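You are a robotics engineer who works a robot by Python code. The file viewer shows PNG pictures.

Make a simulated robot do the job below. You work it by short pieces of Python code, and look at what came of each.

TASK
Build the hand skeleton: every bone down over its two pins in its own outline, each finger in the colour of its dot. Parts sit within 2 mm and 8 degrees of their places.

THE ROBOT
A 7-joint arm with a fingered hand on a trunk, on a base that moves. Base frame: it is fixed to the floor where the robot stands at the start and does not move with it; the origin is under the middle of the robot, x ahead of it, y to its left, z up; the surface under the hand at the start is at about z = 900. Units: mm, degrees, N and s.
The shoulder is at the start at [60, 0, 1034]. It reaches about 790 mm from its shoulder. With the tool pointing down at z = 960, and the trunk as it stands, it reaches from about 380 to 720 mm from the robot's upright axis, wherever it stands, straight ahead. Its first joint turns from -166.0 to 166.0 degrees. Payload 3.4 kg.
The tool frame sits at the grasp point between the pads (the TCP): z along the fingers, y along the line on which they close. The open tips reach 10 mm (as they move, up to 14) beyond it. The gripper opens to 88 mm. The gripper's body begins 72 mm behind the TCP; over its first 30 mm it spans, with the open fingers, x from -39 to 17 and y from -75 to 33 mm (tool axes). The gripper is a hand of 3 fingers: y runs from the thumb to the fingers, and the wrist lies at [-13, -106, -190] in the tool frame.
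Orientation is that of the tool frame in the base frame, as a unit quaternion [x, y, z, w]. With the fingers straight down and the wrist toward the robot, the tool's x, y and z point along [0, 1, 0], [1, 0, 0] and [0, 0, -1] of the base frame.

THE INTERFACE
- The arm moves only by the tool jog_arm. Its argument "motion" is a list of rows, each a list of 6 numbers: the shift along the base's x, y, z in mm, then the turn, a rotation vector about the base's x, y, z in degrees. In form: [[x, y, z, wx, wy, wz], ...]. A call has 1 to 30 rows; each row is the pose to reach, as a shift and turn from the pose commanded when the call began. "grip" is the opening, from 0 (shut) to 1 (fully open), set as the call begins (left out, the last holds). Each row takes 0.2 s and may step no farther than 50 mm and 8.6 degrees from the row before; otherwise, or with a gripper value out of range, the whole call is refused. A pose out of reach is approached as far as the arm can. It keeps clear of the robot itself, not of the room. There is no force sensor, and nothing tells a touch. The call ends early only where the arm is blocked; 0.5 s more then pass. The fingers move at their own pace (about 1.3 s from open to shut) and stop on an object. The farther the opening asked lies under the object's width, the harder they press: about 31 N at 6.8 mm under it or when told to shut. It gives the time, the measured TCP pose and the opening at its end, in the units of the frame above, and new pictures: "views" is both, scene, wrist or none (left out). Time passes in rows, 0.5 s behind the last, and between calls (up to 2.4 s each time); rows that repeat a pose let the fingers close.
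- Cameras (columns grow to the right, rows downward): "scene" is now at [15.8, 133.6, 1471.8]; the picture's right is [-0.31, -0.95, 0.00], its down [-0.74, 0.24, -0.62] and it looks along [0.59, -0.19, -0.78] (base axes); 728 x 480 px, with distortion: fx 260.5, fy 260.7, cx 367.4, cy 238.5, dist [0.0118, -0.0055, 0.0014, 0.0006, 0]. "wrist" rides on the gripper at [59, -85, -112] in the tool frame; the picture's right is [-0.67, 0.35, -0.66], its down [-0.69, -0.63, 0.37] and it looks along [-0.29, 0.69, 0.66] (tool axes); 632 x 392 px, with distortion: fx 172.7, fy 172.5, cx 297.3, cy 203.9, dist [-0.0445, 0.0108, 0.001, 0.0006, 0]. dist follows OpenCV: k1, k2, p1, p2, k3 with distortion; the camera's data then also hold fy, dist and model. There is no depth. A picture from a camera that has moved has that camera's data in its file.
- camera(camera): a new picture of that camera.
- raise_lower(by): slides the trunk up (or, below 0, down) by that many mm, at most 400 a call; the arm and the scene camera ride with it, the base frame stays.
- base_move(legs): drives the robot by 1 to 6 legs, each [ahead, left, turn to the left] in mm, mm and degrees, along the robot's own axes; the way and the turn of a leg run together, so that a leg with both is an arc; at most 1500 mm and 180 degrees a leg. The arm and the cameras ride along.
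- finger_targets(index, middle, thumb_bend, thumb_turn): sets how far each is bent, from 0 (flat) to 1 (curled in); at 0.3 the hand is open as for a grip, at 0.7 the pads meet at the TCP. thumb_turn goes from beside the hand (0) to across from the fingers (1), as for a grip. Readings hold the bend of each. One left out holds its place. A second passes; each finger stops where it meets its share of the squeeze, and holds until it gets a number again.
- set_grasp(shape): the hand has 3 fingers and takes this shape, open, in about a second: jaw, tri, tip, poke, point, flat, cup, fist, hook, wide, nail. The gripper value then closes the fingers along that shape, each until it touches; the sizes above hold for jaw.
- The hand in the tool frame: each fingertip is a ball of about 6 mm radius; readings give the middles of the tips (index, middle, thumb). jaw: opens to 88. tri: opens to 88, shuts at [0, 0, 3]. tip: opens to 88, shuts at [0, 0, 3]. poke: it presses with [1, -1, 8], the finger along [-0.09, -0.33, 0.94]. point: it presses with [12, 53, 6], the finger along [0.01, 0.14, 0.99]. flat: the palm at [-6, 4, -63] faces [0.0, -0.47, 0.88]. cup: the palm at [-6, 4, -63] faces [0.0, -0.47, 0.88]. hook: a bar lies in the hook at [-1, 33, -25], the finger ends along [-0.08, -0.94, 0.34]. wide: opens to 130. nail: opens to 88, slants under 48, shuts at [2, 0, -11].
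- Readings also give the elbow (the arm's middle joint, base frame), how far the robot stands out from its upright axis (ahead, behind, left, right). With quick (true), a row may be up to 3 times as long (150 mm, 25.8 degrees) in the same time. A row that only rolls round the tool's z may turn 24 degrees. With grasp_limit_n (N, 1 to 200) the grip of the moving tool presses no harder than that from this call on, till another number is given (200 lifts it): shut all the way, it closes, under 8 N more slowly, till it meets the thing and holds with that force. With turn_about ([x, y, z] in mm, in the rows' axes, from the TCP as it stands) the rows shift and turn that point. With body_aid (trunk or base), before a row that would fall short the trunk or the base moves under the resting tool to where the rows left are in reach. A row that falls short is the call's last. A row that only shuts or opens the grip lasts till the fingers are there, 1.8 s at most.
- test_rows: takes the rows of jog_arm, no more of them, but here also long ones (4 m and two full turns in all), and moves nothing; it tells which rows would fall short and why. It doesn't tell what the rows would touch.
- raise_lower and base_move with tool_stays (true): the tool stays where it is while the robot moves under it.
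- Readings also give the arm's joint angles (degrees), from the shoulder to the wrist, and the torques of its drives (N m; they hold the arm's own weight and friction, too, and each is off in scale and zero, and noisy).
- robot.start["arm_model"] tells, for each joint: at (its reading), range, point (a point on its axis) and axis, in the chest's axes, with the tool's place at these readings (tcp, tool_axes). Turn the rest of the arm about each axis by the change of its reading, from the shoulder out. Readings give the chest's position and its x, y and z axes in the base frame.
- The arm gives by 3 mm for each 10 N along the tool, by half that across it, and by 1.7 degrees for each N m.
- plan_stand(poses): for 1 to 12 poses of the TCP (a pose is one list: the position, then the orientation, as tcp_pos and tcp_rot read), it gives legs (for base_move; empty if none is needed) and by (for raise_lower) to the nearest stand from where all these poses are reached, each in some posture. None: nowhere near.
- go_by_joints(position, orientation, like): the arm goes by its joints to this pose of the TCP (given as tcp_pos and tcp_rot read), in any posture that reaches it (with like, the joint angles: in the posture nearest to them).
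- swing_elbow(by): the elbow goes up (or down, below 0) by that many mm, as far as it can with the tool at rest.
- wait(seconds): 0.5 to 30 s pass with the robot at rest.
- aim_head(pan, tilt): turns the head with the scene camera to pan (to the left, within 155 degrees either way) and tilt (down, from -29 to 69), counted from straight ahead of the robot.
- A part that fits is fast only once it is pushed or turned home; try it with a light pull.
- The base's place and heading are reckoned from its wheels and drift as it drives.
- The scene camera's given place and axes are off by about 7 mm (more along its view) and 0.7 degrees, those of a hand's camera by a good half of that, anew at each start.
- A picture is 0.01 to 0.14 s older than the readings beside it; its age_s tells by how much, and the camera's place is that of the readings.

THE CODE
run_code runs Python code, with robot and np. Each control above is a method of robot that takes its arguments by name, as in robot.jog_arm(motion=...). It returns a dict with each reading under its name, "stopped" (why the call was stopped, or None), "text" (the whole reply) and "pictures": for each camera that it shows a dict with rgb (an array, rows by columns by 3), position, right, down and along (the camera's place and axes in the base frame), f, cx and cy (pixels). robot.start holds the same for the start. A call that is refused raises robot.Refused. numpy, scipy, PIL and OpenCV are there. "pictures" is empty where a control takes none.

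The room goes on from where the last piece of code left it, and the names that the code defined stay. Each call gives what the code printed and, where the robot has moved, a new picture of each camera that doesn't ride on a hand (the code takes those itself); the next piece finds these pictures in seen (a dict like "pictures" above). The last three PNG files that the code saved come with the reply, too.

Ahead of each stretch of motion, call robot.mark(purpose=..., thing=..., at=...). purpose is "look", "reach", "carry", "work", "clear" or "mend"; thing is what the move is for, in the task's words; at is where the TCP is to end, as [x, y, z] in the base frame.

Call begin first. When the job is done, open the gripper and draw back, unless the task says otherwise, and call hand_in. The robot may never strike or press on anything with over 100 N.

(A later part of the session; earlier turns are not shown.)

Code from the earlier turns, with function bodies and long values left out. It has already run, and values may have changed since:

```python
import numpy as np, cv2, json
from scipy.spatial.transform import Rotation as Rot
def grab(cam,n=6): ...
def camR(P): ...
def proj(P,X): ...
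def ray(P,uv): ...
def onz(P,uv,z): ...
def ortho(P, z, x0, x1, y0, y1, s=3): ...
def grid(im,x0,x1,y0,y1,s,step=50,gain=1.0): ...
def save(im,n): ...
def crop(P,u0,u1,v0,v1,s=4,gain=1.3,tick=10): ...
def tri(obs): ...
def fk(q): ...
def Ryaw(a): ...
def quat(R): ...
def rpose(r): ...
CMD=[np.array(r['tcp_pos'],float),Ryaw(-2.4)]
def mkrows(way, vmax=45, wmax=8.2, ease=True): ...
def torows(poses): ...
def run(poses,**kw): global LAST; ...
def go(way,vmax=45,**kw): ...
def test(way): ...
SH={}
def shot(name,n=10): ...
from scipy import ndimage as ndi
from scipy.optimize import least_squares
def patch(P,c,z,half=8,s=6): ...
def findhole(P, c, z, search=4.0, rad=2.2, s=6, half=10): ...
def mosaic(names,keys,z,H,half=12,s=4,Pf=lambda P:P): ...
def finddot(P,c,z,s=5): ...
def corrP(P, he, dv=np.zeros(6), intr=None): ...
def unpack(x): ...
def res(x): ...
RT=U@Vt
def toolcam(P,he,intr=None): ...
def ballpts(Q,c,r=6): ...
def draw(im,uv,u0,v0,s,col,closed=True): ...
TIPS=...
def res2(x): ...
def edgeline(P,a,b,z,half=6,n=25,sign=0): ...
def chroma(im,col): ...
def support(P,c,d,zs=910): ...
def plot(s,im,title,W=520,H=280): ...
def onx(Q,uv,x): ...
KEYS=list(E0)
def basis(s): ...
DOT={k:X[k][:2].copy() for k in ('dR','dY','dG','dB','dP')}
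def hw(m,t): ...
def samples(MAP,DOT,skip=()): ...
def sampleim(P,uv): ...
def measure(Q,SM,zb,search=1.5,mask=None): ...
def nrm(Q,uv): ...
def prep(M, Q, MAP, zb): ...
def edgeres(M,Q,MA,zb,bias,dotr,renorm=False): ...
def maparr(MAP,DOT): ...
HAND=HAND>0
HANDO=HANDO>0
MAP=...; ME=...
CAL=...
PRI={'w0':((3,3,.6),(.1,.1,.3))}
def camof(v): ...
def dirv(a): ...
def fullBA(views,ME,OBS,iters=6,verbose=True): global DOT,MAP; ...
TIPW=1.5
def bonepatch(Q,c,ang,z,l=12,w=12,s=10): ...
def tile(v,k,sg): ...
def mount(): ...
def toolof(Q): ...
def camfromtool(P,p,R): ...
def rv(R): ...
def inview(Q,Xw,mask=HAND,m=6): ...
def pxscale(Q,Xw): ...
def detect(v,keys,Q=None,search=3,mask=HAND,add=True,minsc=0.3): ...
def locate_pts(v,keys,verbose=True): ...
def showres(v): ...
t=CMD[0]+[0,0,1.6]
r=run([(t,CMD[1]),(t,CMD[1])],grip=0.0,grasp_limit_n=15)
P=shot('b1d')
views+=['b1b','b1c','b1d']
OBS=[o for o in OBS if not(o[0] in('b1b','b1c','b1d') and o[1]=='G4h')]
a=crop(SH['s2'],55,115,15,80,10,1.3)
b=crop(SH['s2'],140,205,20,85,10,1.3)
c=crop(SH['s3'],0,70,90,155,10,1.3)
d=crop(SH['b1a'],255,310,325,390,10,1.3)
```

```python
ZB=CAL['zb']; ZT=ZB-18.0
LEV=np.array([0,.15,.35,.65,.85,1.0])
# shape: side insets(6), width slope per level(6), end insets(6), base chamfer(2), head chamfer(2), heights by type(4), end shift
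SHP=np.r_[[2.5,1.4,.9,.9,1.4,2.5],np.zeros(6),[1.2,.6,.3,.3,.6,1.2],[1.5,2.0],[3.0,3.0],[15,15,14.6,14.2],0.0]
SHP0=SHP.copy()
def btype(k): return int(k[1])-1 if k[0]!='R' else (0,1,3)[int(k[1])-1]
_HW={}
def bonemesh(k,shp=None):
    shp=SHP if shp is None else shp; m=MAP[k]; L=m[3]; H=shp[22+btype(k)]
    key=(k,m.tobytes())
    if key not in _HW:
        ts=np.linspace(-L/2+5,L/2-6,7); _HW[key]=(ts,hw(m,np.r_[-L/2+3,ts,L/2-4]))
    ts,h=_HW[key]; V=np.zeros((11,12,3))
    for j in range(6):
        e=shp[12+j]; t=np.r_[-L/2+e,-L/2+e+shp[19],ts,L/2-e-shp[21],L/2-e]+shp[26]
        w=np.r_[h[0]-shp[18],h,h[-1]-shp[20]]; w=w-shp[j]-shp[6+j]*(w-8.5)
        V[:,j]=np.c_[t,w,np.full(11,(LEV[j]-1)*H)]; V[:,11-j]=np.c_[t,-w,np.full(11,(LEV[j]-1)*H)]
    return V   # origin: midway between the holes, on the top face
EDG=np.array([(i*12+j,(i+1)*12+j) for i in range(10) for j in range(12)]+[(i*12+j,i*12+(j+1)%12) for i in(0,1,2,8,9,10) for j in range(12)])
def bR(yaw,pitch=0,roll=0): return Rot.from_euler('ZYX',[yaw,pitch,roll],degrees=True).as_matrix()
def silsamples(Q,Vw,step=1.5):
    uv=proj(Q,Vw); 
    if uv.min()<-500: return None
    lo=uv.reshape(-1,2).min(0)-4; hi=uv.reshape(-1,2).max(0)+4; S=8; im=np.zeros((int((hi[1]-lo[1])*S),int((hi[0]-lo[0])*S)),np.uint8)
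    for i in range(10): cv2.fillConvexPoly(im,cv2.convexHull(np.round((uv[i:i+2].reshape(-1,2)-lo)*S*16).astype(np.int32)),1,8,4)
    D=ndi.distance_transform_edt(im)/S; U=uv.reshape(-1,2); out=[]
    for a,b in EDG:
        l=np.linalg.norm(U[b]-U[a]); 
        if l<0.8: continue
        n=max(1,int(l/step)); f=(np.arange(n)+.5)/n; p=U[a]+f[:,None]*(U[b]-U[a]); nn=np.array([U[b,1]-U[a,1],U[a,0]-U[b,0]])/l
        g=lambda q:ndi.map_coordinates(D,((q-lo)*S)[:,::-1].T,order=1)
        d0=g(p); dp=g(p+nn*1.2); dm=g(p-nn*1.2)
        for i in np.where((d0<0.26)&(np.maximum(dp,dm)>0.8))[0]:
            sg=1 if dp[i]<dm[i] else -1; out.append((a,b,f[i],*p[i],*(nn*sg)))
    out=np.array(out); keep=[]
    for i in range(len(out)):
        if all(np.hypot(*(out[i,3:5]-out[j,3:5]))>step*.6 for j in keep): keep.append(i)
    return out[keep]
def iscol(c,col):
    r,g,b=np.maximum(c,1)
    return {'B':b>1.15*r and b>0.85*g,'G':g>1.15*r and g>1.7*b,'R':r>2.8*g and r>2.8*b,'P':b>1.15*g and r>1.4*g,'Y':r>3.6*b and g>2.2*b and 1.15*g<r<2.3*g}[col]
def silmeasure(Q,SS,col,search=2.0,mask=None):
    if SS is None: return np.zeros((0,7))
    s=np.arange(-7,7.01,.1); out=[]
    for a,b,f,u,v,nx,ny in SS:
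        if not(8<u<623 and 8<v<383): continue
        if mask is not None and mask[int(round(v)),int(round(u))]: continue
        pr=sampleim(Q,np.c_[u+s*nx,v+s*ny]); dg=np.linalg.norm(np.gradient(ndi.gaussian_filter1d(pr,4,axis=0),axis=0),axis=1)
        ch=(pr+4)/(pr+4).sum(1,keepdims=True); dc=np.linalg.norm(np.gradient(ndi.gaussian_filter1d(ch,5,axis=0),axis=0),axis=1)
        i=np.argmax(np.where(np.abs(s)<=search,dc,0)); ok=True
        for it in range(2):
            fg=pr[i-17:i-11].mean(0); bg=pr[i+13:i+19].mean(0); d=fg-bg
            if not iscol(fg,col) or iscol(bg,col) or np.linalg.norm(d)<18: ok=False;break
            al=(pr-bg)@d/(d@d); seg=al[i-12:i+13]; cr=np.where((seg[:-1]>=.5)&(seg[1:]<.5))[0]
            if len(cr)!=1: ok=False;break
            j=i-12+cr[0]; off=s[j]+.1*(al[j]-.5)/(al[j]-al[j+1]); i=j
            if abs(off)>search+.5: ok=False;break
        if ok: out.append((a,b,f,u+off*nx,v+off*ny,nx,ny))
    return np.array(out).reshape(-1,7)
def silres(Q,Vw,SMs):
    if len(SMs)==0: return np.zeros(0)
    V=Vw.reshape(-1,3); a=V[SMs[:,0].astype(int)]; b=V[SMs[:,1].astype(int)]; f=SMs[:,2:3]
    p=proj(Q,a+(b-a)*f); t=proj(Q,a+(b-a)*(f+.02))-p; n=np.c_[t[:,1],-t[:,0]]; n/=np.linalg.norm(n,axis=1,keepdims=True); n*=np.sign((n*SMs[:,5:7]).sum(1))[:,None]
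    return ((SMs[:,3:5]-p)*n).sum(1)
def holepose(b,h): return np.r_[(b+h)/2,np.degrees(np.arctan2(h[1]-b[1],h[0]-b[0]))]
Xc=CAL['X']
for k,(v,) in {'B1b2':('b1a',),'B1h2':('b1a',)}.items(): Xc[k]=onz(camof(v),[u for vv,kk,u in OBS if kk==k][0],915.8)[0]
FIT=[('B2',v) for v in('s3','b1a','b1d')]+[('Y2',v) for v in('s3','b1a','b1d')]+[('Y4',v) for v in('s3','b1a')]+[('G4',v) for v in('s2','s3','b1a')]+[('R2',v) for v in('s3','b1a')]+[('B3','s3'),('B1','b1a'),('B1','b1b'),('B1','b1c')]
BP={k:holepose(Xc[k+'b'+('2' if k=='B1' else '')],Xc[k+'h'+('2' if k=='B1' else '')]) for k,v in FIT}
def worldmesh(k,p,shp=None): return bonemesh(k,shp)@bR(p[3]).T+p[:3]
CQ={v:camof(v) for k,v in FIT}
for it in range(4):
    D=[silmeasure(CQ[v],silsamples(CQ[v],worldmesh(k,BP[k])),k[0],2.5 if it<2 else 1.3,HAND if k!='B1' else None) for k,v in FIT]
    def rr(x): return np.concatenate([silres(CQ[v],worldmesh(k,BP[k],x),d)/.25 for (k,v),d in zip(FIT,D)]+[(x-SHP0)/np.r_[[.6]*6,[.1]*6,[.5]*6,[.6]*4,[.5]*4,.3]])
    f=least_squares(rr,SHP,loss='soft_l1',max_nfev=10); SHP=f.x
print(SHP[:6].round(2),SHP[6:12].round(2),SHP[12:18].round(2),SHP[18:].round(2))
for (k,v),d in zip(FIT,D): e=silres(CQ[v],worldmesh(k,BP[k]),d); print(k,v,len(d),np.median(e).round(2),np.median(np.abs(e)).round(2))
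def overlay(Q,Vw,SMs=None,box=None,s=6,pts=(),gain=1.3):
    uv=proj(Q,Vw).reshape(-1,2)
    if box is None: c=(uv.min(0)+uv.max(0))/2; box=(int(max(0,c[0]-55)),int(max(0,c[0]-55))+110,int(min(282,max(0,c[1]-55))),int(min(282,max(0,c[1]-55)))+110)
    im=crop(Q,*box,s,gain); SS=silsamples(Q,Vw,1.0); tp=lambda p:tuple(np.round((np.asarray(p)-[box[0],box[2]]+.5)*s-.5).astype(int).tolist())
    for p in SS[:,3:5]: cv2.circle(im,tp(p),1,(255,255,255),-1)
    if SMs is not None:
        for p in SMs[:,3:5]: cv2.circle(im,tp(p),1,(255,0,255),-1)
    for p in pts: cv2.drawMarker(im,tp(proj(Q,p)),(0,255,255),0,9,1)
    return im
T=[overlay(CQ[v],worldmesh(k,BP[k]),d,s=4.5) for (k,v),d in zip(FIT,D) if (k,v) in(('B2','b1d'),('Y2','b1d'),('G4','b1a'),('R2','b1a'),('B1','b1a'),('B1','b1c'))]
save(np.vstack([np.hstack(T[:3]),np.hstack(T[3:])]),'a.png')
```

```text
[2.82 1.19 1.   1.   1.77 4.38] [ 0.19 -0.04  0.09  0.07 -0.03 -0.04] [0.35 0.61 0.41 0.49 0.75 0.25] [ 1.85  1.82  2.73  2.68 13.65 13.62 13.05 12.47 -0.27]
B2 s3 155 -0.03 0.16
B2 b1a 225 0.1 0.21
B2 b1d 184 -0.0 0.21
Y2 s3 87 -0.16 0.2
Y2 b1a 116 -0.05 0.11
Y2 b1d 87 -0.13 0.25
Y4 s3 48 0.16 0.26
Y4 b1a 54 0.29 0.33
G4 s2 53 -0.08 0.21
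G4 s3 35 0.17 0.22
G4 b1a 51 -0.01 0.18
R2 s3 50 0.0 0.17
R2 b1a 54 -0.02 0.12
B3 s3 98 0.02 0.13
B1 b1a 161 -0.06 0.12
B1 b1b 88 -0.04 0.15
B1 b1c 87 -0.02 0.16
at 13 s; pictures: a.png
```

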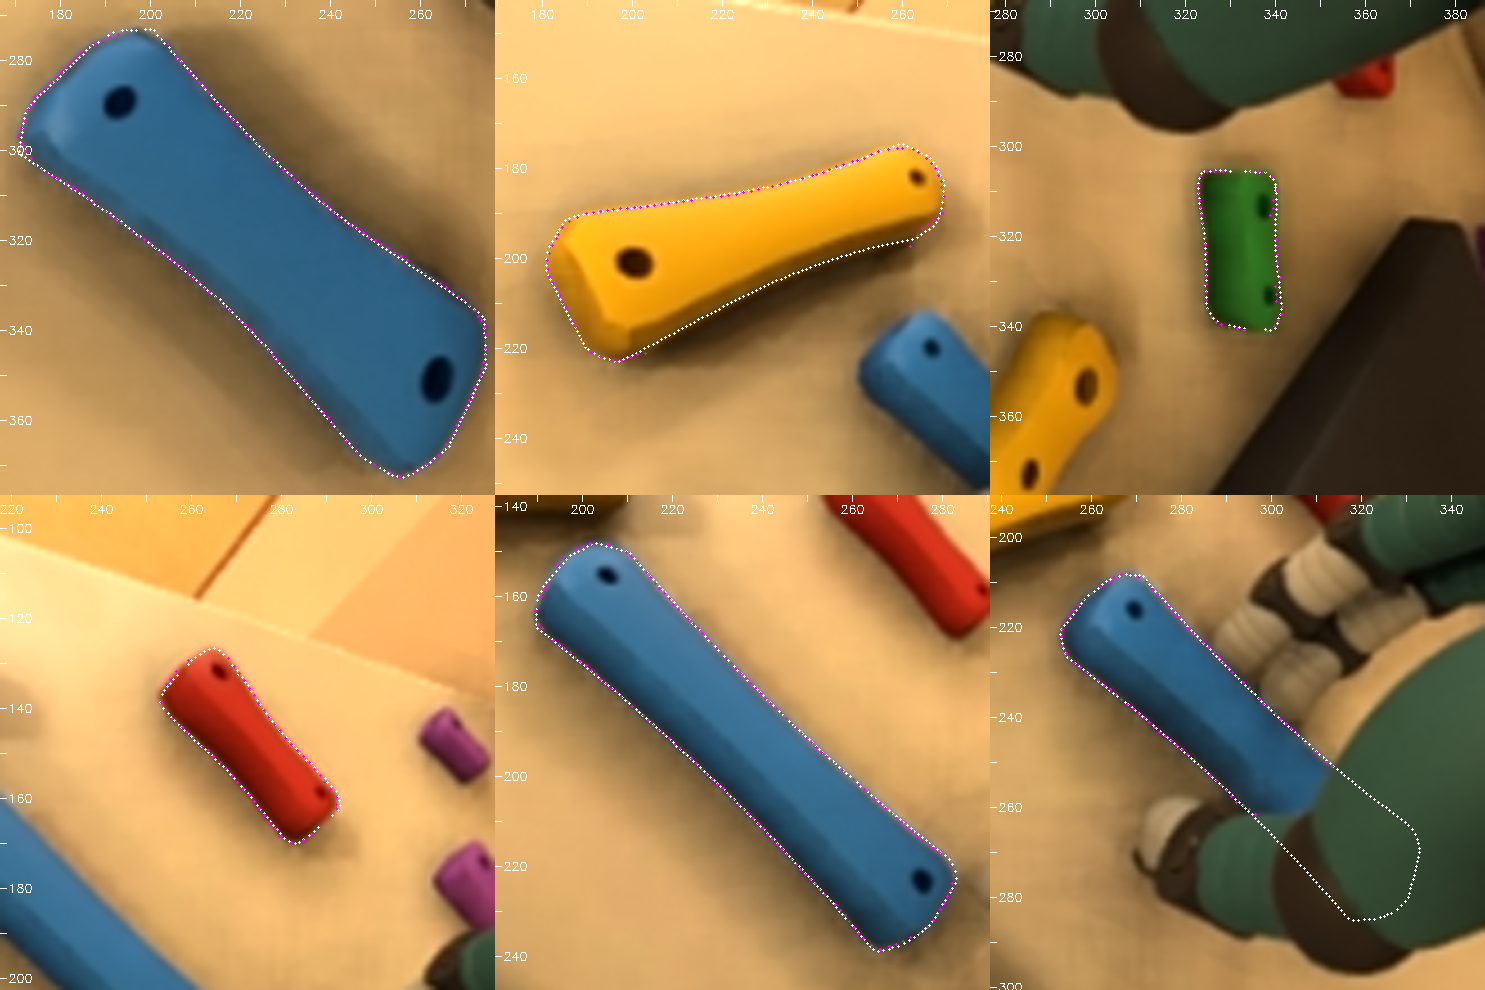

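```python
def spacing(k): return MAP[k][3]-12.0
def holes_of(k): return np.array([[-spacing(k)/2,0,0],[spacing(k)/2,0,0]])
FLIP=np.diag([1.,-1,-1])   # "upright tool frame": x = tool x, y = -tool y, z up
def upcam(P):
    c,Rm=mount(); Q=corrP(P,np.zeros(6),intr=CAL['intr']); Q['position']=FLIP@c; Q['right'],Q['down'],Q['along']=Rm@FLIP; return Q
def place(V,p): return V@bR(*p[3:6]).T+p[:3]
def thumbmask(P):
    m=np.zeros((392,632),np.uint8); ty=P['read']['fingertips'][2][1]; s=(ty+14.8)/6.0
    pts=np.array([(271,252),(284,248),(293,251),(308,251),(314,240),(332,223),(365,210),(632,210),(632,392),(400,392),(380,272),(330,286),(319,289),(308,286),(296,282),(276,272),(270,264)],float)
    pts+=np.array([2,-8])*s
    cv2.fillPoly(m,[pts.astype(np.int32)],1); return m>0
def fitbone(Q,k,p0,sig,mask=None,search=(3,2,1.3),prior=None,holes=(0,1),verbose=True,sils=.35):
    p=np.array(p0,float); prior=np.array(p0,float) if prior is None else np.array(prior,float); V=bonemesh(k); HL=holes_of(k); sig=np.array(sig,float)
    for sr in search:
        d=silmeasure(Q,silsamples(Q,place(V,p)),k[0],sr,mask); ho=[]
        for j in holes:
            c=place(HL[j],p); u=proj(Q,c)
            if not(6<u[0]<625 and 6<u[1]<385): continue
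            if mask is not None and mask[int(u[1])-3:int(u[1])+4,int(u[0])-3:int(u[0])+4].any(): continue
            c1,q=findhole(Q,c[:2],c[2],search=sr+1)
            if c1 is not None and q>0.35: ho.append((j,proj(Q,np.r_[c1,c[2]])))
        def rr(x): return np.concatenate([silres(Q,place(V,x),d)/sils/2]+[(proj(Q,place(HL[j],x))-u)/.12 for j,u in ho]+[(x-prior)/sig])
        f=least_squares(rr,p,loss='soft_l1',f_scale=1.0); p=f.x
    e=silres(Q,place(V,p),d)
    if verbose: print(k,'fit',p.round(2),'n',len(d),'med',np.median(np.abs(e)).round(2) if len(e) else None,'holes',[(j,(proj(Q,place(HL[j],p))-u).round(2).tolist()) for j,u in ho])
    return p,d
def to_up(pw,tool):
    p,R=tool; U=R@FLIP; Rb=U.T@bR(*pw[3:6]); return np.r_[U.T@(pw[:3]-p),Rot.from_matrix(Rb).as_euler('ZYX',degrees=True)]
def to_world(pu,tool):
    p,R=tool; U=R@FLIP; return np.r_[p+U@pu[:3],Rot.from_matrix(U@bR(*pu[3:6])).as_euler('ZYX',degrees=True)]
pw=np.r_[BP['B1'],0,0]; print(pw)
for v in('b1c','b1d'):
    pu0=to_up(pw,toolof(camof(v))); print(v,'expected',pu0.round(2))
    if v=='b1d': pu0[1]+=2
    pu,d=fitbone(upcam(SH[v]),'B1',pu0,[5,5,.1,5,.1,.1],thumbmask(SH[v]))
    pu2,d=fitbone(upcam(SH[v]),'B1',pu,[5,5,1,5,1,3],thumbmask(SH[v]))
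PU=pu
a=overlay(upcam(SH['b1d']),place(bonemesh('B1'),pu),d,(235,345,195,305),7,place(holes_of('B1'),pu))
robot.mark(purpose='carry',thing='blue metacarpal bone',at=[521,-144,950])
r=run([(CMD[0]+[0,0,6],CMD[1]),(CMD[0]+[0,0,18],CMD[1]),(CMD[0]+[0,0,38],CMD[1])])
print(r['fingertips'],r['joint torques'],r['bend'])
P=shot('b1e')
pu,d=fitbone(upcam(P),'B1',PU,[5,5,.1,5,.1,.1],thumbmask(P))
pu2,d=fitbone(upcam(P),'B1',pu,[5,5,1,5,1,3],thumbmask(P))
b=overlay(upcam(P),place(bonemesh('B1'),PU),d,(235,345,195,305),7,place(holes_of('B1'),PU))
save(np.hstack([a,b]),'a.png')
```

```text
[646.32648432 222.31002794 915.8        124.02382628   0.
   0.        ]
b1c expected [-6.1  -1.11  6.01 -0.07 -0.28 -0.05]
Traceback (most recent call last):
  File "code30", line 36, in <module>
    pu,d=fitbone(upcam(SH[v]),'B1',pu0,[5,5,.1,5,.1,.1],thumbmask(SH[v]))
         ~~~~~~~^^^^^^^^^^^^^^^^^^^^^^^^^^^^^^^^^^^^^^^^^^^^^^^^^^^^^^^^^
  File "code30", line 21, in fitbone
    c1,q=findhole(Q,c[:2],c[2],search=sr+1)
         ~~~~~~~~^^^^^^^^^^^^^^^^^^^^^^^^^^
  File "code11", line 16, in findhole
    sc=ndi.gaussian_filter(d,0.8*s)*(np.hypot(X,Y)<search)
       ~~~~~~~~~~~~~~~~~~~~~~~~~~~~^^~~~~~~~~~~~~~~~~~~~~~
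ValueError: operands could not be broadcast together with shapes (119,120) (119,119)
at 13 s; pictures: none, as the robot has not moved
```

```python
def ortho(P,z,x0,x1,y0,y1,s=3):
    xs=x1-(np.arange(int(round((x1-x0)*s)))+.5)/s; ys=y1-(np.arange(int(round((y1-y0)*s)))+.5)/s
    Y,X=np.meshgrid(ys,xs); uv=proj(P,np.stack([X,Y,np.full_like(X,z)],-1)).astype(np.float32)
    return cv2.remap(P['rgb'].astype(np.float32),uv[...,0],uv[...,1],cv2.INTER_CUBIC)
for v in('b1c','b1d'):
    pu0=to_up(pw,toolof(camof(v))); print(v,'expected',pu0.round(2))
    if v=='b1d': pu0[1]+=2
    pu,d=fitbone(upcam(SH[v]),'B1',pu0,[5,5,.1,5,.1,.1],thumbmask(SH[v]))
    pu2,d=fitbone(upcam(SH[v]),'B1',pu,[5,5,1,5,1,3],thumbmask(SH[v]))
PU=pu
a=overlay(upcam(SH['b1d']),place(bonemesh('B1'),pu),d,(235,345,195,305),7,place(holes_of('B1'),pu))
robot.mark(purpose='carry',thing='blue metacarpal bone',at=[521,-144,950])
r=run([(CMD[0]+[0,0,6],CMD[1]),(CMD[0]+[0,0,18],CMD[1]),(CMD[0]+[0,0,38],CMD[1])])
print(r['fingertips'],r['joint torques'],r['bend'])
P=shot('b1e')
pu,d=fitbone(upcam(P),'B1',PU,[5,5,.1,5,.1,.1],thumbmask(P))
pu2,d=fitbone(upcam(P),'B1',pu,[5,5,1,5,1,3],thumbmask(P))
b=overlay(upcam(P),place(bonemesh('B1'),PU),d,(235,345,195,305),7,place(holes_of('B1'),PU))
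save(np.hstack([a,b]),'a.png')
```

```text
b1c expected [-6.1  -1.11  6.01 -0.07 -0.28 -0.05]
B1 fit [-5.86 -1.09  6.01 -0.09 -0.27 -0.05] n 84 med 0.15 holes [(1, [0.03, 0.04])]
B1 fit [-5.98 -1.32  5.77 -0.33  0.16  0.47] n 84 med 0.17 holes [(1, [0.01, 0.0])]
b1d expected [-5.94 -1.02  5.09 -0.11 -0.25 -0.03]
B1 fit [-5.8   4.34  5.07 -2.48 -0.24 -0.03] n 77 med 0.12 holes [(1, [0.01, 0.03])]
B1 fit [-5.98  3.97  4.57 -2.71  0.09  0.42] n 77 med 0.13 holes [(1, [0.0, -0.0])]
t 14.2 cmd [640.1 227.2 948.8] err [ 0.5 -1.1  1.1] [-0.31 -0.09  0.04] open 9.2 stopped None
[[5.8, 9.4, 3.1], [-9.4, 8.1, 3.5], [-0.7, -12.6, 1.7]] [-0.03, -8.39, -0.62, -5.57, 0.32, -0.18, 0.02] [0.67, 0.67, 0.64, 1.0]
B1 fit [-5.62  3.78  5.04 -2.03 -0.27 -0.02] n 72 med 0.19 holes [(1, [-0.29, 0.01])]
B1 fit [-5.81  3.29  4.35 -1.65 -1.19  1.47] n 70 med 0.12 holes [(1, [-0.03, -0.01])]
at 14 s; pictures: scene, a.png
```

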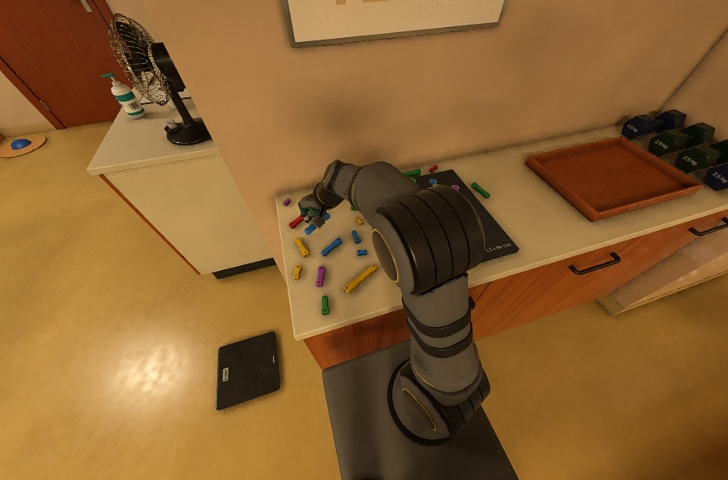

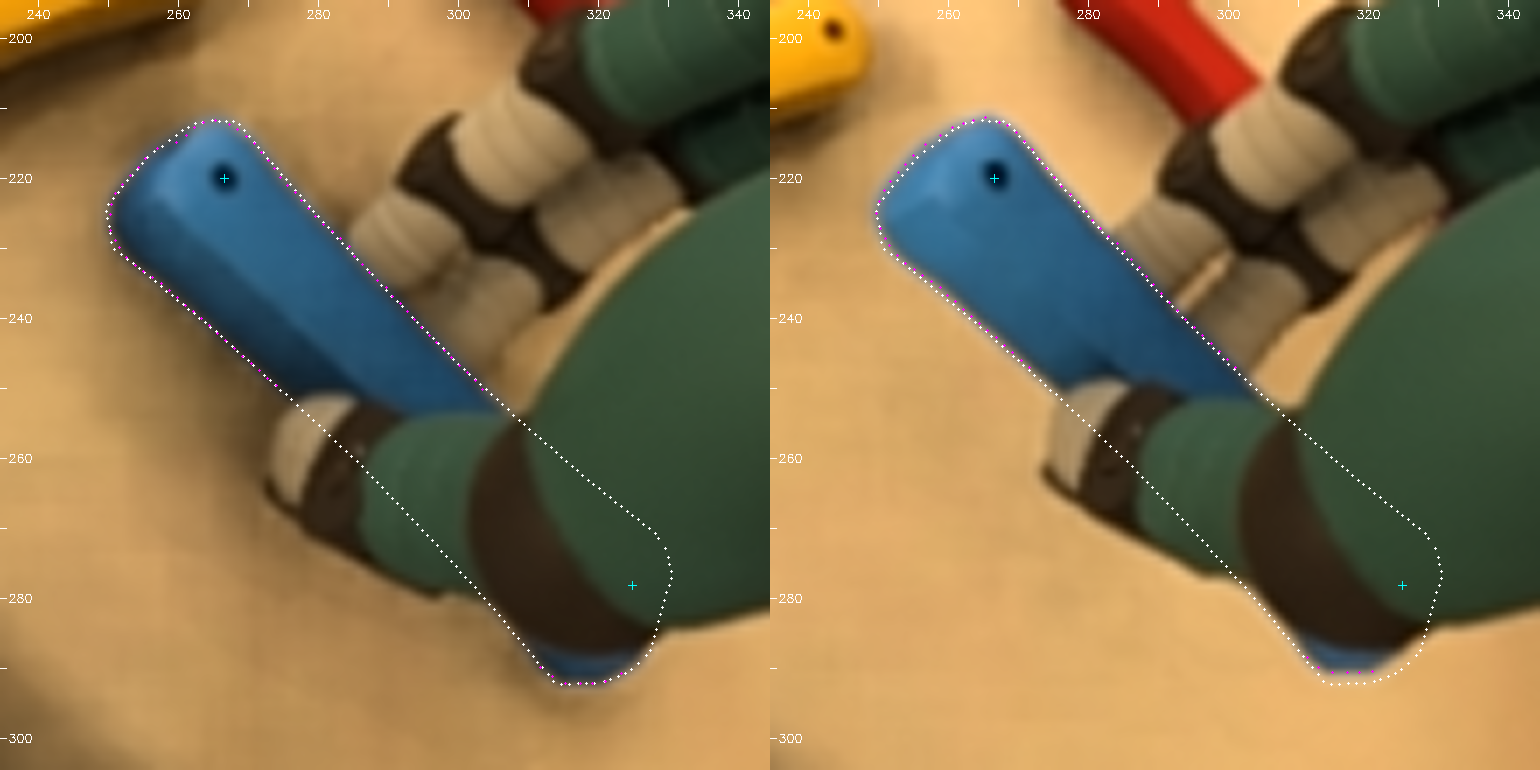

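```python
PU,d=fitbone(upcam(SH['b1e']),'B1',pu2,[5,5,.4,5,.7,1],thumbmask(SH['b1e']),prior=[0,0,5.2,0,-.3,0])
def pinmid(k): m=MAP[k]; return m[:2]+dirv(m[2])*0.2
def tool_for(k,pu,ztop,roll=False):
    q=np.array(pu,float); 
    if not roll: q[5]=0
    U=bR(MAP[k][2])@bR(*q[3:6]).T; return np.r_[pinmid(k),ztop]-U@q[:3],U@FLIP
p,R=tool_for('B1',PU,ZB+15+16); print(p,rv(R@Ryaw(-102).T))
OFF=np.array([1.5,0.3,0.5])
mid=((CMD[0]+p)/2); mid[2]=968
way=[(mid,Ryaw(-33)),(p-OFF+[0,0,8],R),(p-OFF,R)]
print(test(way))
robot.mark(purpose='carry',thing='blue metacarpal bone',at=p.round().tolist())
r=go(way)
print(r['text'])
P=shot('b1f')
save(crop(P,0,632,0,392,2,1.2,20),'a.png')
```

```text
B1 fit [-5.68  3.61  4.78 -1.61 -1.19  0.73] n 72 med 0.15 holes [(1, [-0.07, 0.02])]
[ 522.57891824 -147.9643332   944.73819131] [0.26357625 1.15937514 1.60794336]
every row is in reach
fingertips at the last pose, as now bent (base frame): [[527.0, -159.0, 941.0], [512.0, -155.0, 941.0], [525.0, -135.0, 942.0]]
t 18.3 cmd [ 521.1 -148.3  944.2] err [2.8 0.2 0.2] [-0.03 -0.03 -0.16] open 9.5 stopped None
clock: 18.3
tcp_pos: [523.9, -148.1, 944.4]
tcp_rot: [0.996, -0.092, -0.01, -0.001]
opening: 9.5
shape: jaw
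bend: [0.67, 0.67, 0.64, 1.0]
fingertips: [[5.8, 9.4, 3.1], [-9.2, 8.1, 3.0], [1.1, -13.3, 2.3]]
joint angles: [-18.5, 24.0, -48.7, 105.3, -23.3, 49.5, 85.8]
joint torques: [-0.14, -8.1, -2.47, -4.85, -0.25, -0.04, 0.05]
elbow: [311.1, 134.6, 1261.6]
joints allow a turn about the tool's z of: [100.0, -50.0]
trunk travel left (down, up): [-507.0, 83.0]
robot x, y, heading: [126.4, 124.3, -2.2]
stands out: [507.0, 256.0, 254.0, 299.0]
chest position: [122.7, 126.0, 1033.9]
chest axes: [[0.9991, -0.0419, 0.0003], [0.0419, 0.9991, -0.0003], [-0.0003, 0.0004, 1.0]]
head pan, tilt: [-17.8, 51.4]
at 18 s; pictures: scene, a.png
```

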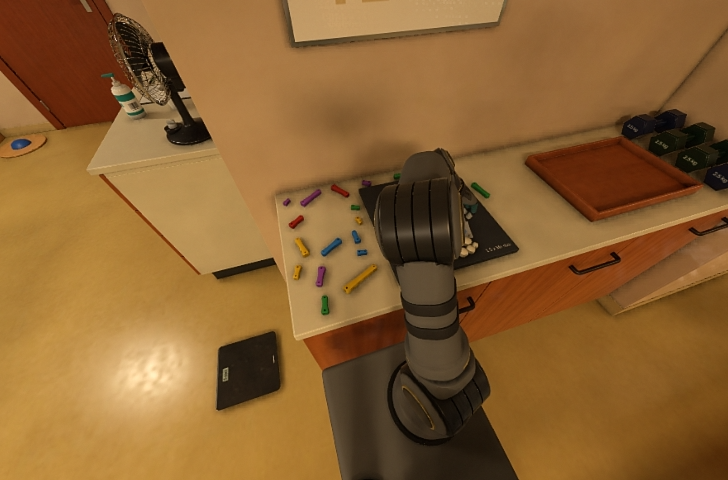

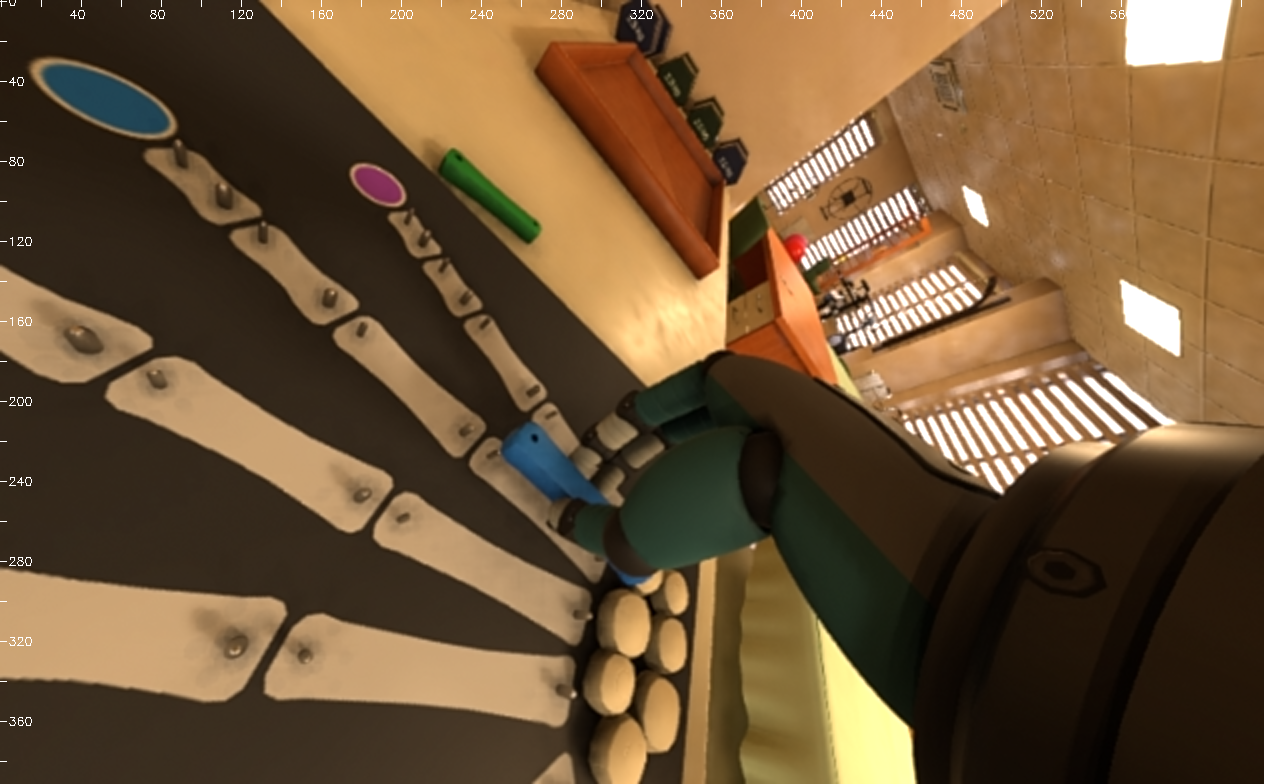

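```python
PLACED=[]
def occl(Q,v,held=None):
    m=HAND.copy().astype(np.uint8); m|=thumbmask(SH[v]).astype(np.uint8)
    Vs=[place(bonemesh(k),np.r_[pinmid(k),ZB+15,MAP[k][2],0,0]) for k in PLACED]
    for V in Vs:
        uv=proj(Q,V)
        for i in range(10):
            u=uv[i:i+2].reshape(-1,2)
            if u.min()>-900 and u.max()<3000: cv2.fillConvexPoly(m,cv2.convexHull(np.round(u).astype(np.int32)),1)
    if held is not None:
        uv=proj(upcam(SH[v]),place(bonemesh(held[0]),held[1])); cv2.fillConvexPoly(m,cv2.convexHull(np.round(uv.reshape(-1,2)).astype(np.int32)),1)
    return cv2.dilate(m,np.ones((7,7),np.uint8))>0
def locate(v,held=None,searches=(3.5,2,1.0),dv0=None,verbose=True,pri=(1.0,.12)):
    x=np.r_[np.zeros(6) if dv0 is None else dv0,0.06,.25,.3]; SM=samples(MAP,DOT,PLACED); MA=maparr(MAP,DOT); P=SH[v]; sampleim(P,np.zeros((1,2)))
    for sr in searches:
        Q=corrP(P,CAL['he'],x[:6],CAL['intr']); M=prep(measure(Q,SM,CAL['zb'],sr,occl(Q,v,held)),Q,MAP,CAL['zb'])
        f=least_squares(lambda x:np.r_[edgeres(M,corrP(P,CAL['he'],x[:6],CAL['intr']),MA,CAL['zb'],x[6:],CAL['dotr'])/.25,x[:3]/pri[0],x[3:6]/pri[1],(x[6:]-[.06,.25,.3])/.1],x,loss='cauchy' if sr<2.5 else 'soft_l1',f_scale=1.5); x=f.x
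    CAL['dv'][v]=x[:6]; CAL['bias'][v]=x[6:]; ME[v]=M; p,R=toolof(camof(v)); pc,Rc=P['cmd']
    if verbose: print(v,'n',len(M['sc']),'med',np.median(np.abs(f.fun[:-9]*.25)).round(3),'dv',x[:6].round(2),'tool',p.round(2),'true-cmd',(p-pc).round(2),rv(R@Rc.T).round(2))
    return p,R
locate('b1f',('B1',PU),pri=(3,.3))
# keep the map's lengths from wandering where no end is seen
_src=None
R1keep=MAP['R1'].copy(); r2keep=MAP['R2'].copy()
for v in('s1','s2','w1','w0'):
    Q=camof(v); ME[v]=prep(measure(Q,samples(MAP,DOT),CAL['zb'],1.5,HANDO if v[0]=='w' else HAND),Q,MAP,CAL['zb'])
print(MAP['R1'].round(2))
views.append('b1f'); fullBA(views,ME,OBS,iters=5)
print(MAP['R1'].round(2)); print({k:MAP[k][3].round(2) for k in KEYS})
ZB=CAL['zb']
pu,d=fitbone(upcam(SH['b1f']),'B1',PU,[5,5,.4,5,.7,1],thumbmask(SH['b1f']))
save(overlay(upcam(SH['b1f']),place(bonemesh('B1'),pu),d,(225,345,195,305),9,place(holes_of('B1'),pu)),'a.png')
```

```text
b1f n 918 med 0.098 dv [-4.96 -0.37 -0.4   0.06  0.13  0.1 ] tool [ 519.11 -148.78  943.99] true-cmd [-1.97 -0.51 -0.25] [-0.12  0.02  0.09]
[507.68 -30.52  32.97  43.31   9.92   9.44   8.33   8.11   8.82   8.75
   8.08]
s1 [ 1.18  1.1  -0.09  0.01 -0.08 -0.03] [0.12 0.15 0.32] (1277, np.float64(0.056))
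s2 [ 0.15 -0.73  0.48  0.03 -0.02  0.1 ] [0.1  0.12 0.34] (614, np.float64(0.07))
s3 [-0.22 -0.17 -0.61  0.02  0.04 -0.07] [0. 0. 0.] 
w1 [-0.61 -0.02  0.18  0.04 -0.01 -0.02] [0.14 0.   0.  ] (1126, np.float64(0.034))
w0 [ 1.25  1.7  -0.06 -0.03 -0.01  0.11] [0.14 0.   0.  ] (1109, np.float64(0.041))
b1a [ 0.12  0.34  0.23 -0.    0.02 -0.02] [0. 0. 0.] 
b1b [ 0.28 -0.19 -0.33  0.06 -0.04  0.  ] [0. 0. 0.] 
b1c [ 0.14 -0.51 -0.15 -0.05  0.06  0.  ] [0. 0. 0.] 
b1d [-0.58 -0.    0.69 -0.08  0.   -0.03] [0. 0. 0.] 
b1f [-0.49  0.14 -0.35  0.08  0.07  0.04] [0.09 0.12 0.3 ] (918, np.float64(0.068))
cost 706 he [ 1.34 -5.94  8.7  -0.01  0.19  0.46] sd [0.51 0.41 0.74 0.08 0.09 0.08] tool [ 0.68 10.25  2.71]
intr [-0.21  0.09 -0.01 -0.27 -0.01 -0.  ] [0.19 0.14 0.37 0.19 0.05 0.01] zb 915.86 0.81 dotr 11.49
[512.73 -29.77  32.96  37.38   8.26   8.15   7.9    8.47   8.87   9.78
   9.62]
{'R1': np.float64(37.38), 'R2': np.float64(48.17), 'R3': np.float64(34.7), 'Y1': np.float64(102.02), 'Y2': np.float64(64.68), 'Y3': np.float64(37.55), 'Y4': np.float64(25.85), 'G1': np.float64(97.66), 'G2': np.float64(70.82), 'G3': np.float64(43.63), 'G4': np.float64(27.48), 'B1': np.float64(85.5), 'B2': np.float64(66.26), 'B3': np.float64(40.45), 'B4': np.float64(27.19), 'P1': np.float64(79.6), 'P2': np.float64(52.67), 'P3': np.float64(30.06), 'P4': np.float64(24.21)}
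B1 fit [-6.84  2.12  2.77 -2.75 -1.5   1.  ] n 78 med 0.13 holes [(1, [-0.0, 0.03])]
at 18 s; pictures: a.png
```

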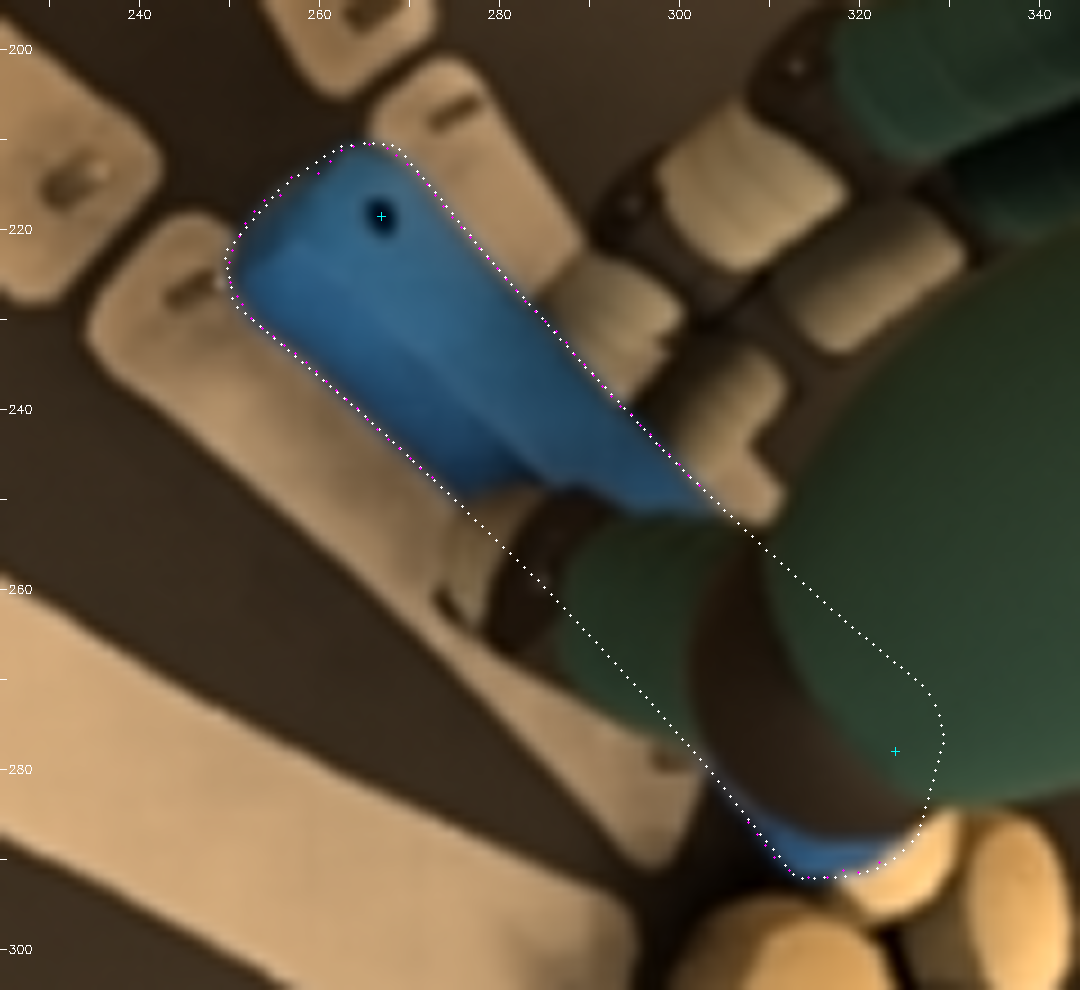

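```python
def fullBA(views,ME,OBS,iters=4,verbose=True):
    global MAP,DOT
    names=sorted({k for v,k,u in OBS if v in views and sum(k==kk and vv in views for vv,kk,_ in OBS)>=2})
    for v in views: CAL['dv'].setdefault(v,np.zeros(6)); CAL['bias'].setdefault(v,np.zeros(3))
    MA0=maparr(MAP,DOT)
    x=np.r_[CAL['he'],CAL['intr'],CAL['zb'],CAL['dotr'],MA0[:19].ravel(),MA0[19:,:2].ravel(),np.concatenate([CAL['X'][k] for k in names]),np.concatenate([np.r_[CAL['dv'][v],CAL['bias'][v]] for v in views])]
    oM=14;oD=oM+209;oX=oD+10;oV=oX+3*len(names)
    def MAof(x):
        MA=MA0.copy(); MA[:19]=x[oM:oD].reshape(19,11); MA[19:,:2]=x[oD:oX].reshape(5,2); return MA
    def rview(x,i,renorm):
        v=views[i]; p=x[oV+9*i:oV+9*i+9]; Q=corrP(SH[v],x[:6],p[:6],x[6:12]); r=[]
        if v in ME: r.append(edgeres(ME[v],Q,MAof(x),x[12],p[6:],x[13],renorm)/.25)
        ob=[(names.index(k),u) for vv,k,u in OBS if vv==v and k in names]
        if ob: r.append(((proj(Q,x[oX:oV].reshape(-1,3)[[j for j,u in ob]])-np.array([u for j,u in ob]))/.15).ravel())
        pr=PRI.get(v,(.55,.08)); r+=[p[:3]/pr[0],p[3:6]/pr[1],(p[6:]-[.1,.1,.3])/.1]
        return np.concatenate(r)
    def rglob(x):
        MA=MAof(x); r=[x[:3]/5,x[3:6]/.5,x[6:12]/[.3,.3,.7,.7,.3,.1],np.diff(MA[:19,4:],2).ravel()/3,(MA[:19,3]-MA0[:19,3])/.5,(MA[:19,4:]-MA0[:19,4:]).ravel()/.5]; gaps=[]
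        for a,b in zip(KEYS[:-1],KEYS[1:]):
            if a[0]!=b[0]: continue
            A=MA[KEYS.index(a)];Bm=MA[KEYS.index(b)]; d=dirv(A[2]); e=Bm[:2]-A[:2]
            r.append([(A[2]-Bm[2])/.02,(e[1]*d[0]-e[0]*d[1])/.02]); gaps.append(e@d-A[3]/2-Bm[3]/2)
        r.append((np.array(gaps)-np.mean(gaps))/.05)
        for c in '1234': 
            sh=np.array([MA[i,4:] for i,k in enumerate(KEYS) if k[1]==c and k[0]!='R']); r.append((sh-sh.mean(0)).ravel()/.4)
        if not R1SEEN: r.append([(MA[0,3]-68.0)/.05]); r.append((MA[0,4:]-[11.2,10.95,9.3,7.85,8.25,9.3,9.6])/.2)
        Q=toolcam(SH['s3'],x[:6],x[6:12]); r.append(np.concatenate([(proj(Q,np.array(c))-u)/s/TIPW for c,u,s in TIPS]))
        return np.concatenate(r)
    for it in range(iters):
        for i,v in enumerate(views):
            if v in ME: ME[v]['n']=nrm(corrP(SH[v],x[:6],intr=x[6:12]),ME[v]['uv'])
        Hs=np.zeros((len(x),len(x))); g=np.zeros(len(x)); cost=0
        for i in list(range(len(views)))+[-1]:
            fn=(lambda y,c=0:rglob(y)) if i<0 else (lambda y,c=0:rview(y,i,6<=c<12))
            r0=fn(x)
            if i<0: cols=list(range(oX))
            else:
                cols=list(range(14))+list(range(oV+9*i,oV+9*i+9))
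                if views[i] in ME:
                    for ki in set(ME[views[i]]['ki']): cols+=list(range(oM+11*ki,oM+11*ki+11)) if ki<19 else [oD+2*(ki-19),oD+2*(ki-19)+1]
                for vv,k,u in OBS:
                    if vv==views[i] and k in names: cols+=[oX+3*names.index(k)+q for q in range(3)]
            cols=sorted(set(cols)); J=np.zeros((len(r0),len(cols)))
            for j,c in enumerate(cols):
                y=x.copy(); y[c]+=1e-4; J[:,j]=(fn(y,c)-r0)/1e-4
            w=1/(1+(r0/1.5)**2) if i>=0 else np.ones(len(r0))
            if i>=0: w[-9:]=1
            Hs[np.ix_(cols,cols)]+=J.T@(J*w[:,None]); g[cols]+=J.T@(w*r0); cost+=(w*r0*r0).sum()
        x=x-np.linalg.solve(Hs+1e-3*np.eye(len(x)),g)
    sd=np.sqrt(np.diag(np.linalg.inv(Hs+1e-3*np.eye(len(x)))))
    MA=MAof(x); MAP={k:MA[i].copy() for i,k in enumerate(KEYS)}; DOT={k:MA[19+i,:2].copy() for i,k in enumerate(DOT)}
    CAL.update(he=x[:6],intr=x[6:12],zb=x[12],dotr=x[13])
    for j,k in enumerate(names): CAL['X'][k]=x[oX+3*j:oX+3*j+3]
    for i,v in enumerate(views):
        CAL['dv'][v]=x[oV+9*i:oV+9*i+6]; CAL['bias'][v]=x[oV+9*i+6:oV+9*i+9]
        if verbose: print(v,CAL['dv'][v].round(2),CAL['bias'][v].round(2),(len(ME[v]['sc']),np.median(np.abs(edgeres(ME[v],camof(v),MA,x[12],CAL['bias'][v],x[13],True))).round(3).item()) if v in ME else '')
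    print('cost',round(cost),'he',x[:6].round(2),'sd',sd[:6].round(2),'tool',(RT.T@x[:3]).round(2)); print('intr',x[6:12].round(2),sd[6:12].round(2),'zb',x[12].round(2),sd[12].round(2),'dotr',x[13].round(2))
R1SEEN=False
m2=MAP['R2']; gap=np.mean([ (MAP[b][:2]-MAP[a][:2])@dirv(MAP[a][2])-MAP[a][3]/2-MAP[b][3]/2 for a,b in zip(KEYS[:-1],KEYS[1:]) if a[0]==b[0]]); print('gap',gap)
L=68.0; MAP['R1']=np.r_[m2[:2]-dirv(m2[2])*(m2[3]/2+gap+L/2),m2[2],L,11.2,10.95,9.3,7.85,8.25,9.3,9.6]
for v in('s1','s2','w1','w0','b1f'):
    Q=camof(v); ME[v]=prep(measure(Q,samples(MAP,DOT),CAL['zb'],1.2,HANDO if v[0]=='w' else (HAND if v[0]=='s' else occl(Q,v,('B1',pu)))),Q,MAP,CAL['zb'])
fullBA(views,ME,OBS,iters=3); ZB=CAL['zb']; Xc=CAL['X']
print({k:MAP[k][3].round(2).item() for k in KEYS})
print({k:(Xc[k][2]-ZB).round(2).item() for k in Xc if sum(kk==k for v,kk,u in OBS)>=3})
print({k:round(np.linalg.norm(Xc[k+'b']-Xc[k+'h'])-MAP[k][3],2) for k in('B2','Y2','Y4','G4','P3','R2','B3','Y1')})
ZH=ZB-2.95
for k in ('B1b2','B1h2'): Xc[k]=onz(camof('b1a'),[u for vv,kk,u in OBS if kk==k][0],ZH)[0]
print(np.linalg.norm(Xc['B1b2']-Xc['B1h2'])-MAP['B1'][3])
BP={k:holepose(Xc[k+'b'+('2' if k=='B1' else '')],Xc[k+'h'+('2' if k=='B1' else '')]) for k,v in FIT}; CQ={v:camof(v) for k,v in FIT}
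SHP0=np.r_[[2.0,1.3,1.0,1.0,1.6,3.5],np.zeros(6),[.8,.6,.4,.4,.6,.8],[1.8,1.8],[2.8,2.8],[12.5,12.3,12,11.7],0.0]; SHP=SHP0.copy()
for it in range(3):
    D=[silmeasure(CQ[v],silsamples(CQ[v],worldmesh(k,BP[k])),k[0],2.5 if it<1 else 1.3,HAND if k!='B1' else None) for k,v in FIT]
    def rr(x): return np.concatenate([silres(CQ[v],worldmesh(k,BP[k],x),d)/.25 for (k,v),d in zip(FIT,D)]+[(x-SHP0)/np.r_[[.6]*6,[.05]*6,[.4]*6,[.6]*4,[.15]*4,.3]])
    f=least_squares(rr,SHP,loss='soft_l1',max_nfev=10); SHP=f.x
print(SHP[:6].round(2),SHP[6:12].round(2),SHP[12:18].round(2),SHP[18:].round(2))
pw=np.r_[BP['B1'],0,0]
for v in('b1c','b1d','b1e','b1f'):
    if v in('b1c','b1d'): pu0=to_up(pw,toolof(camof(v))); print(v,'expected',pu0.round(2))
    if v=='b1d': pu0[1]+=3
    pu,d=fitbone(upcam(SH[v]),'B1',pu0,[5,5,.1,5,.1,.1],thumbmask(SH[v]))
    pu2,d=fitbone(upcam(SH[v]),'B1',pu,[5,5,2,5,2,3],thumbmask(SH[v]))
```

```text
gap 2.8422498053192093
s1 [ 1.12  1.06 -0.11  0.01 -0.09 -0.03] [0.13 0.16 0.38] (1281, 0.056)
s2 [ 0.12 -0.79  0.48  0.03 -0.03  0.1 ] [0.11 0.14 0.39] (620, 0.068)
s3 [-0.21 -0.15 -0.61  0.02  0.04 -0.07] [0.1 0.1 0.3] 
w1 [-0.58 -0.02  0.19  0.04 -0.01 -0.02] [0.15 0.1  0.3 ] (1162, 0.035)
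w0 [ 1.26  1.68 -0.03 -0.03 -0.01  0.11] [0.14 0.1  0.3 ] (1142, 0.041)
b1a [ 0.12  0.35  0.23 -0.    0.02 -0.02] [0.1 0.1 0.3] 
b1b [ 0.28 -0.18 -0.34  0.06 -0.04  0.  ] [0.1 0.1 0.3] 
b1c [ 0.14 -0.5  -0.16 -0.05  0.05  0.  ] [0.1 0.1 0.3] 
b1d [-0.59  0.01  0.68 -0.08 -0.   -0.03] [0.1 0.1 0.3] 
b1f [-0.43  0.16 -0.34  0.08  0.06  0.04] [0.1  0.13 0.35] (963, 0.068)
cost 691 he [ 1.31 -5.96  8.88  0.    0.21  0.46] sd [0.51 0.4  0.74 0.08 0.09 0.08] tool [ 0.66 10.38  2.83]
intr [-0.23  0.06 -0.08 -0.26 -0.02  0.  ] [0.19 0.14 0.35 0.19 0.05 0.01] zb 915.74 0.8 dotr 11.44
{'R1': 68.0, 'R2': 48.17, 'R3': 34.69, 'Y1': 102.02, 'Y2': 64.69, 'Y3': 37.53, 'Y4': 25.83, 'G1': 97.66, 'G2': 70.82, 'G3': 43.62, 'G4': 27.41, 'B1': 85.5, 'B2': 66.26, 'B3': 40.45, 'B4': 27.18, 'P1': 79.59, 'P2': 52.66, 'P3': 30.03, 'P4': 24.24}
{'B1h': -3.4, 'B2b': -2.92, 'B2h': -3.37, 'B3b': -3.48, 'G4b': -3.94, 'G4h': -4.04, 'P1b': -2.07, 'P2b': -3.21, 'P3b': -3.45, 'P3h': -3.66, 'R2b': -2.85, 'Y2b': -3.14, 'Y2h': -3.34, 'Y3b': -3.81, 'Y4b': -4.14, 'Y4h': -4.07}
{'B2': np.float64(-12.23), 'Y2': np.float64(-12.15), 'Y4': np.float64(-12.26), 'G4': np.float64(-12.3), 'P3': np.float64(-11.9), 'R2': np.float64(-11.21), 'B3': np.float64(-11.94), 'Y1': np.float64(-11.6)}
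-11.903534135156463
[1.85 1.02 0.99 0.98 1.88 4.49] [ 0.09 -0.    0.18 -0.02  0.11 -0.02] [0.21 0.32 0.36 0.43 0.37 0.25] [ 2.21  2.12  3.49  2.69 12.85 12.73 12.3  11.66 -0.24]
b1c expected [-7.92 -3.5   3.1  -0.04 -0.27 -0.06]
B1 fit [-7.74 -3.55  3.1   0.08 -0.27 -0.05] n 81 med 0.12 holes [(1, [0.02, 0.03])]
B1 fit [-7.78 -3.55  3.16 -0.21  0.19  0.27] n 81 med 0.11 holes [(1, [0.01, -0.0])]
b1d expected [-7.77 -3.4   2.18 -0.06 -0.24 -0.04]
B1 fit [-7.68  2.01  2.17 -2.49 -0.24 -0.04] n 75 med 0.09 holes [(1, [0.01, 0.01])]
B1 fit [-7.78  1.8   1.87 -2.61 -0.07  0.16] n 74 med 0.1 holes [(1, [0.01, 0.0])]
B1 fit [-7.54  1.61  2.17 -2.33 -0.27 -0.03] n 70 med 0.13 holes [(1, [-0.21, 0.0])]
B1 fit [-7.58  1.19  1.66 -1.55 -1.51  1.  ] n 70 med 0.08 holes [(1, [-0.02, -0.0])]
B1 fit [-7.1   1.83  2.17 -3.73 -0.28 -0.03] n 75 med 0.15 holes [(1, [-0.16, 0.02])]
B1 fit [-7.12  1.55  1.83 -3.06 -1.36  1.01] n 76 med 0.13 holes [(1, [0.0, 0.01])]
at 18 s; pictures: none, as the robot has not moved
```

```python
HB={0:12.3,1:11.9,2:11.4,3:11.0}   # hole-top height over the surface, by bone type (board thickness taken as 15)
def report(k,pu,tool):
    w=to_world(pu,tool); d=dirv(MAP[k][2]); n=np.array([-d[1],d[0]]); out=[]
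    for j,h in enumerate(place(holes_of(k),w)):
        e=h[:2]-(pinmid(k)+d*holes_of(k)[j,0]); out.append((round(float(e@d),2),round(float(e@n),2),round(float(h[2]-CAL['zb']-HB[btype(k)]),2)))
    print(k,'holes (along,across,height over seat) base',out[0],'head',out[1],'pitch/roll',w[4:].round(1)); return np.array(out)
def corrected(k,pu,tool,h):
    p,R=tool_for(k,pu,CAL['zb']+HB[btype(k)]+h); dR=R@tool[1].T
    return CMD[0]+(p-tool[0]),dR@CMD[1]
PU,d=fitbone(upcam(SH['b1f']),'B1',pu2,[5,5,.1,5,.2,.3],thumbmask(SH['b1f']),prior=[0,0,2.2,0,-1.5,.8])
tool=toolof(camof('b1f')); report('B1',PU,tool)
t=corrected('B1',PU,tool,11.5); print(t[0]-CMD[0],rv(t[1]@CMD[1].T))
robot.mark(purpose='carry',thing='blue metacarpal bone',at=[524,-146,926])
r=go([t]); print(r['fingertips'],r['joint torques'])
P=shot('b1g'); tool=locate('b1g',('B1',PU))
pu,d=fitbone(upcam(P),'B1',PU,[5,5,.1,5,.2,.3],thumbmask(P)); report('B1',pu,tool)
pu2,d=fitbone(upcam(P),'B1',pu,[5,5,2,5,2,3],thumbmask(P)); report('B1',pu2,tool)
def pinview(v,k,pu,d=None,s=9,box=(225,345,195,305)):
    Q=camof(v); tool=toolof(Q); w=to_world(pu,tool); im=overlay(Q,place(bonemesh(k),w),d,box,s,place(holes_of(k),w),1.5)
    for j in(0,1):
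        c=pinmid(k)+dirv(MAP[k][2])*holes_of(k)[j,0]; draw(im,proj(Q,np.array([np.r_[c,CAL['zb']],np.r_[c,CAL['zb']+9.5]])),box[0],box[2],s,(255,0,0),False)
    return im
save(pinview('b1g','B1',pu,d),'a.png')
```

```text
B1 fit [-7.    1.81  2.19 -2.96 -1.5   0.81] n 74 med 0.13 holes [(1, [0.01, 0.02])]
B1 holes (along,across,height over seat) base (-2.95, -0.23, 17.98) head (-2.97, -1.86, 18.47) pitch/roll [-0.4  0.7]
[ 3.16480634  0.55435602 -6.77087849] [0.20071131 0.34612698 1.27129662]
t 19.1 cmd [ 524.2 -147.7  937.5] err [ 4.  -0.7 -1.2] [-0.19 -0.04 -0.05] open 9.5 stopped None
[[5.8, 9.4, 3.1], [-9.2, 8.1, 3.0], [1.1, -13.3, 2.3]] [0.05, -7.46, -2.12, -5.25, -0.19, -0.09, 0.04]
b1g n 951 med 0.071 dv [ 0.11  0.94 -0.6   0.02  0.09  0.05] tool [ 527.13 -148.37  937.45] true-cmd [ 2.89 -0.66 -0.01] [-0.22 -0.09  0.13]
B1 fit [-6.98  1.81  2.21 -3.05 -1.46  0.82] n 73 med 0.15 holes [(1, [0.03, 0.02])]
B1 holes (along,across,height over seat) base (0.44, -0.74, 11.79) head (0.44, -0.71, 11.82) pitch/roll [-0.   0.7]
B1 fit [-6.84  2.08  2.71 -2.95 -1.44  0.85] n 72 med 0.11 holes [(1, [0.02, 0.02])]
B1 holes (along,across,height over seat) base (0.57, -0.52, 12.29) head (0.57, -0.37, 12.29) pitch/roll [0.  0.7]
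at 19 s; pictures: scene, a.png
```

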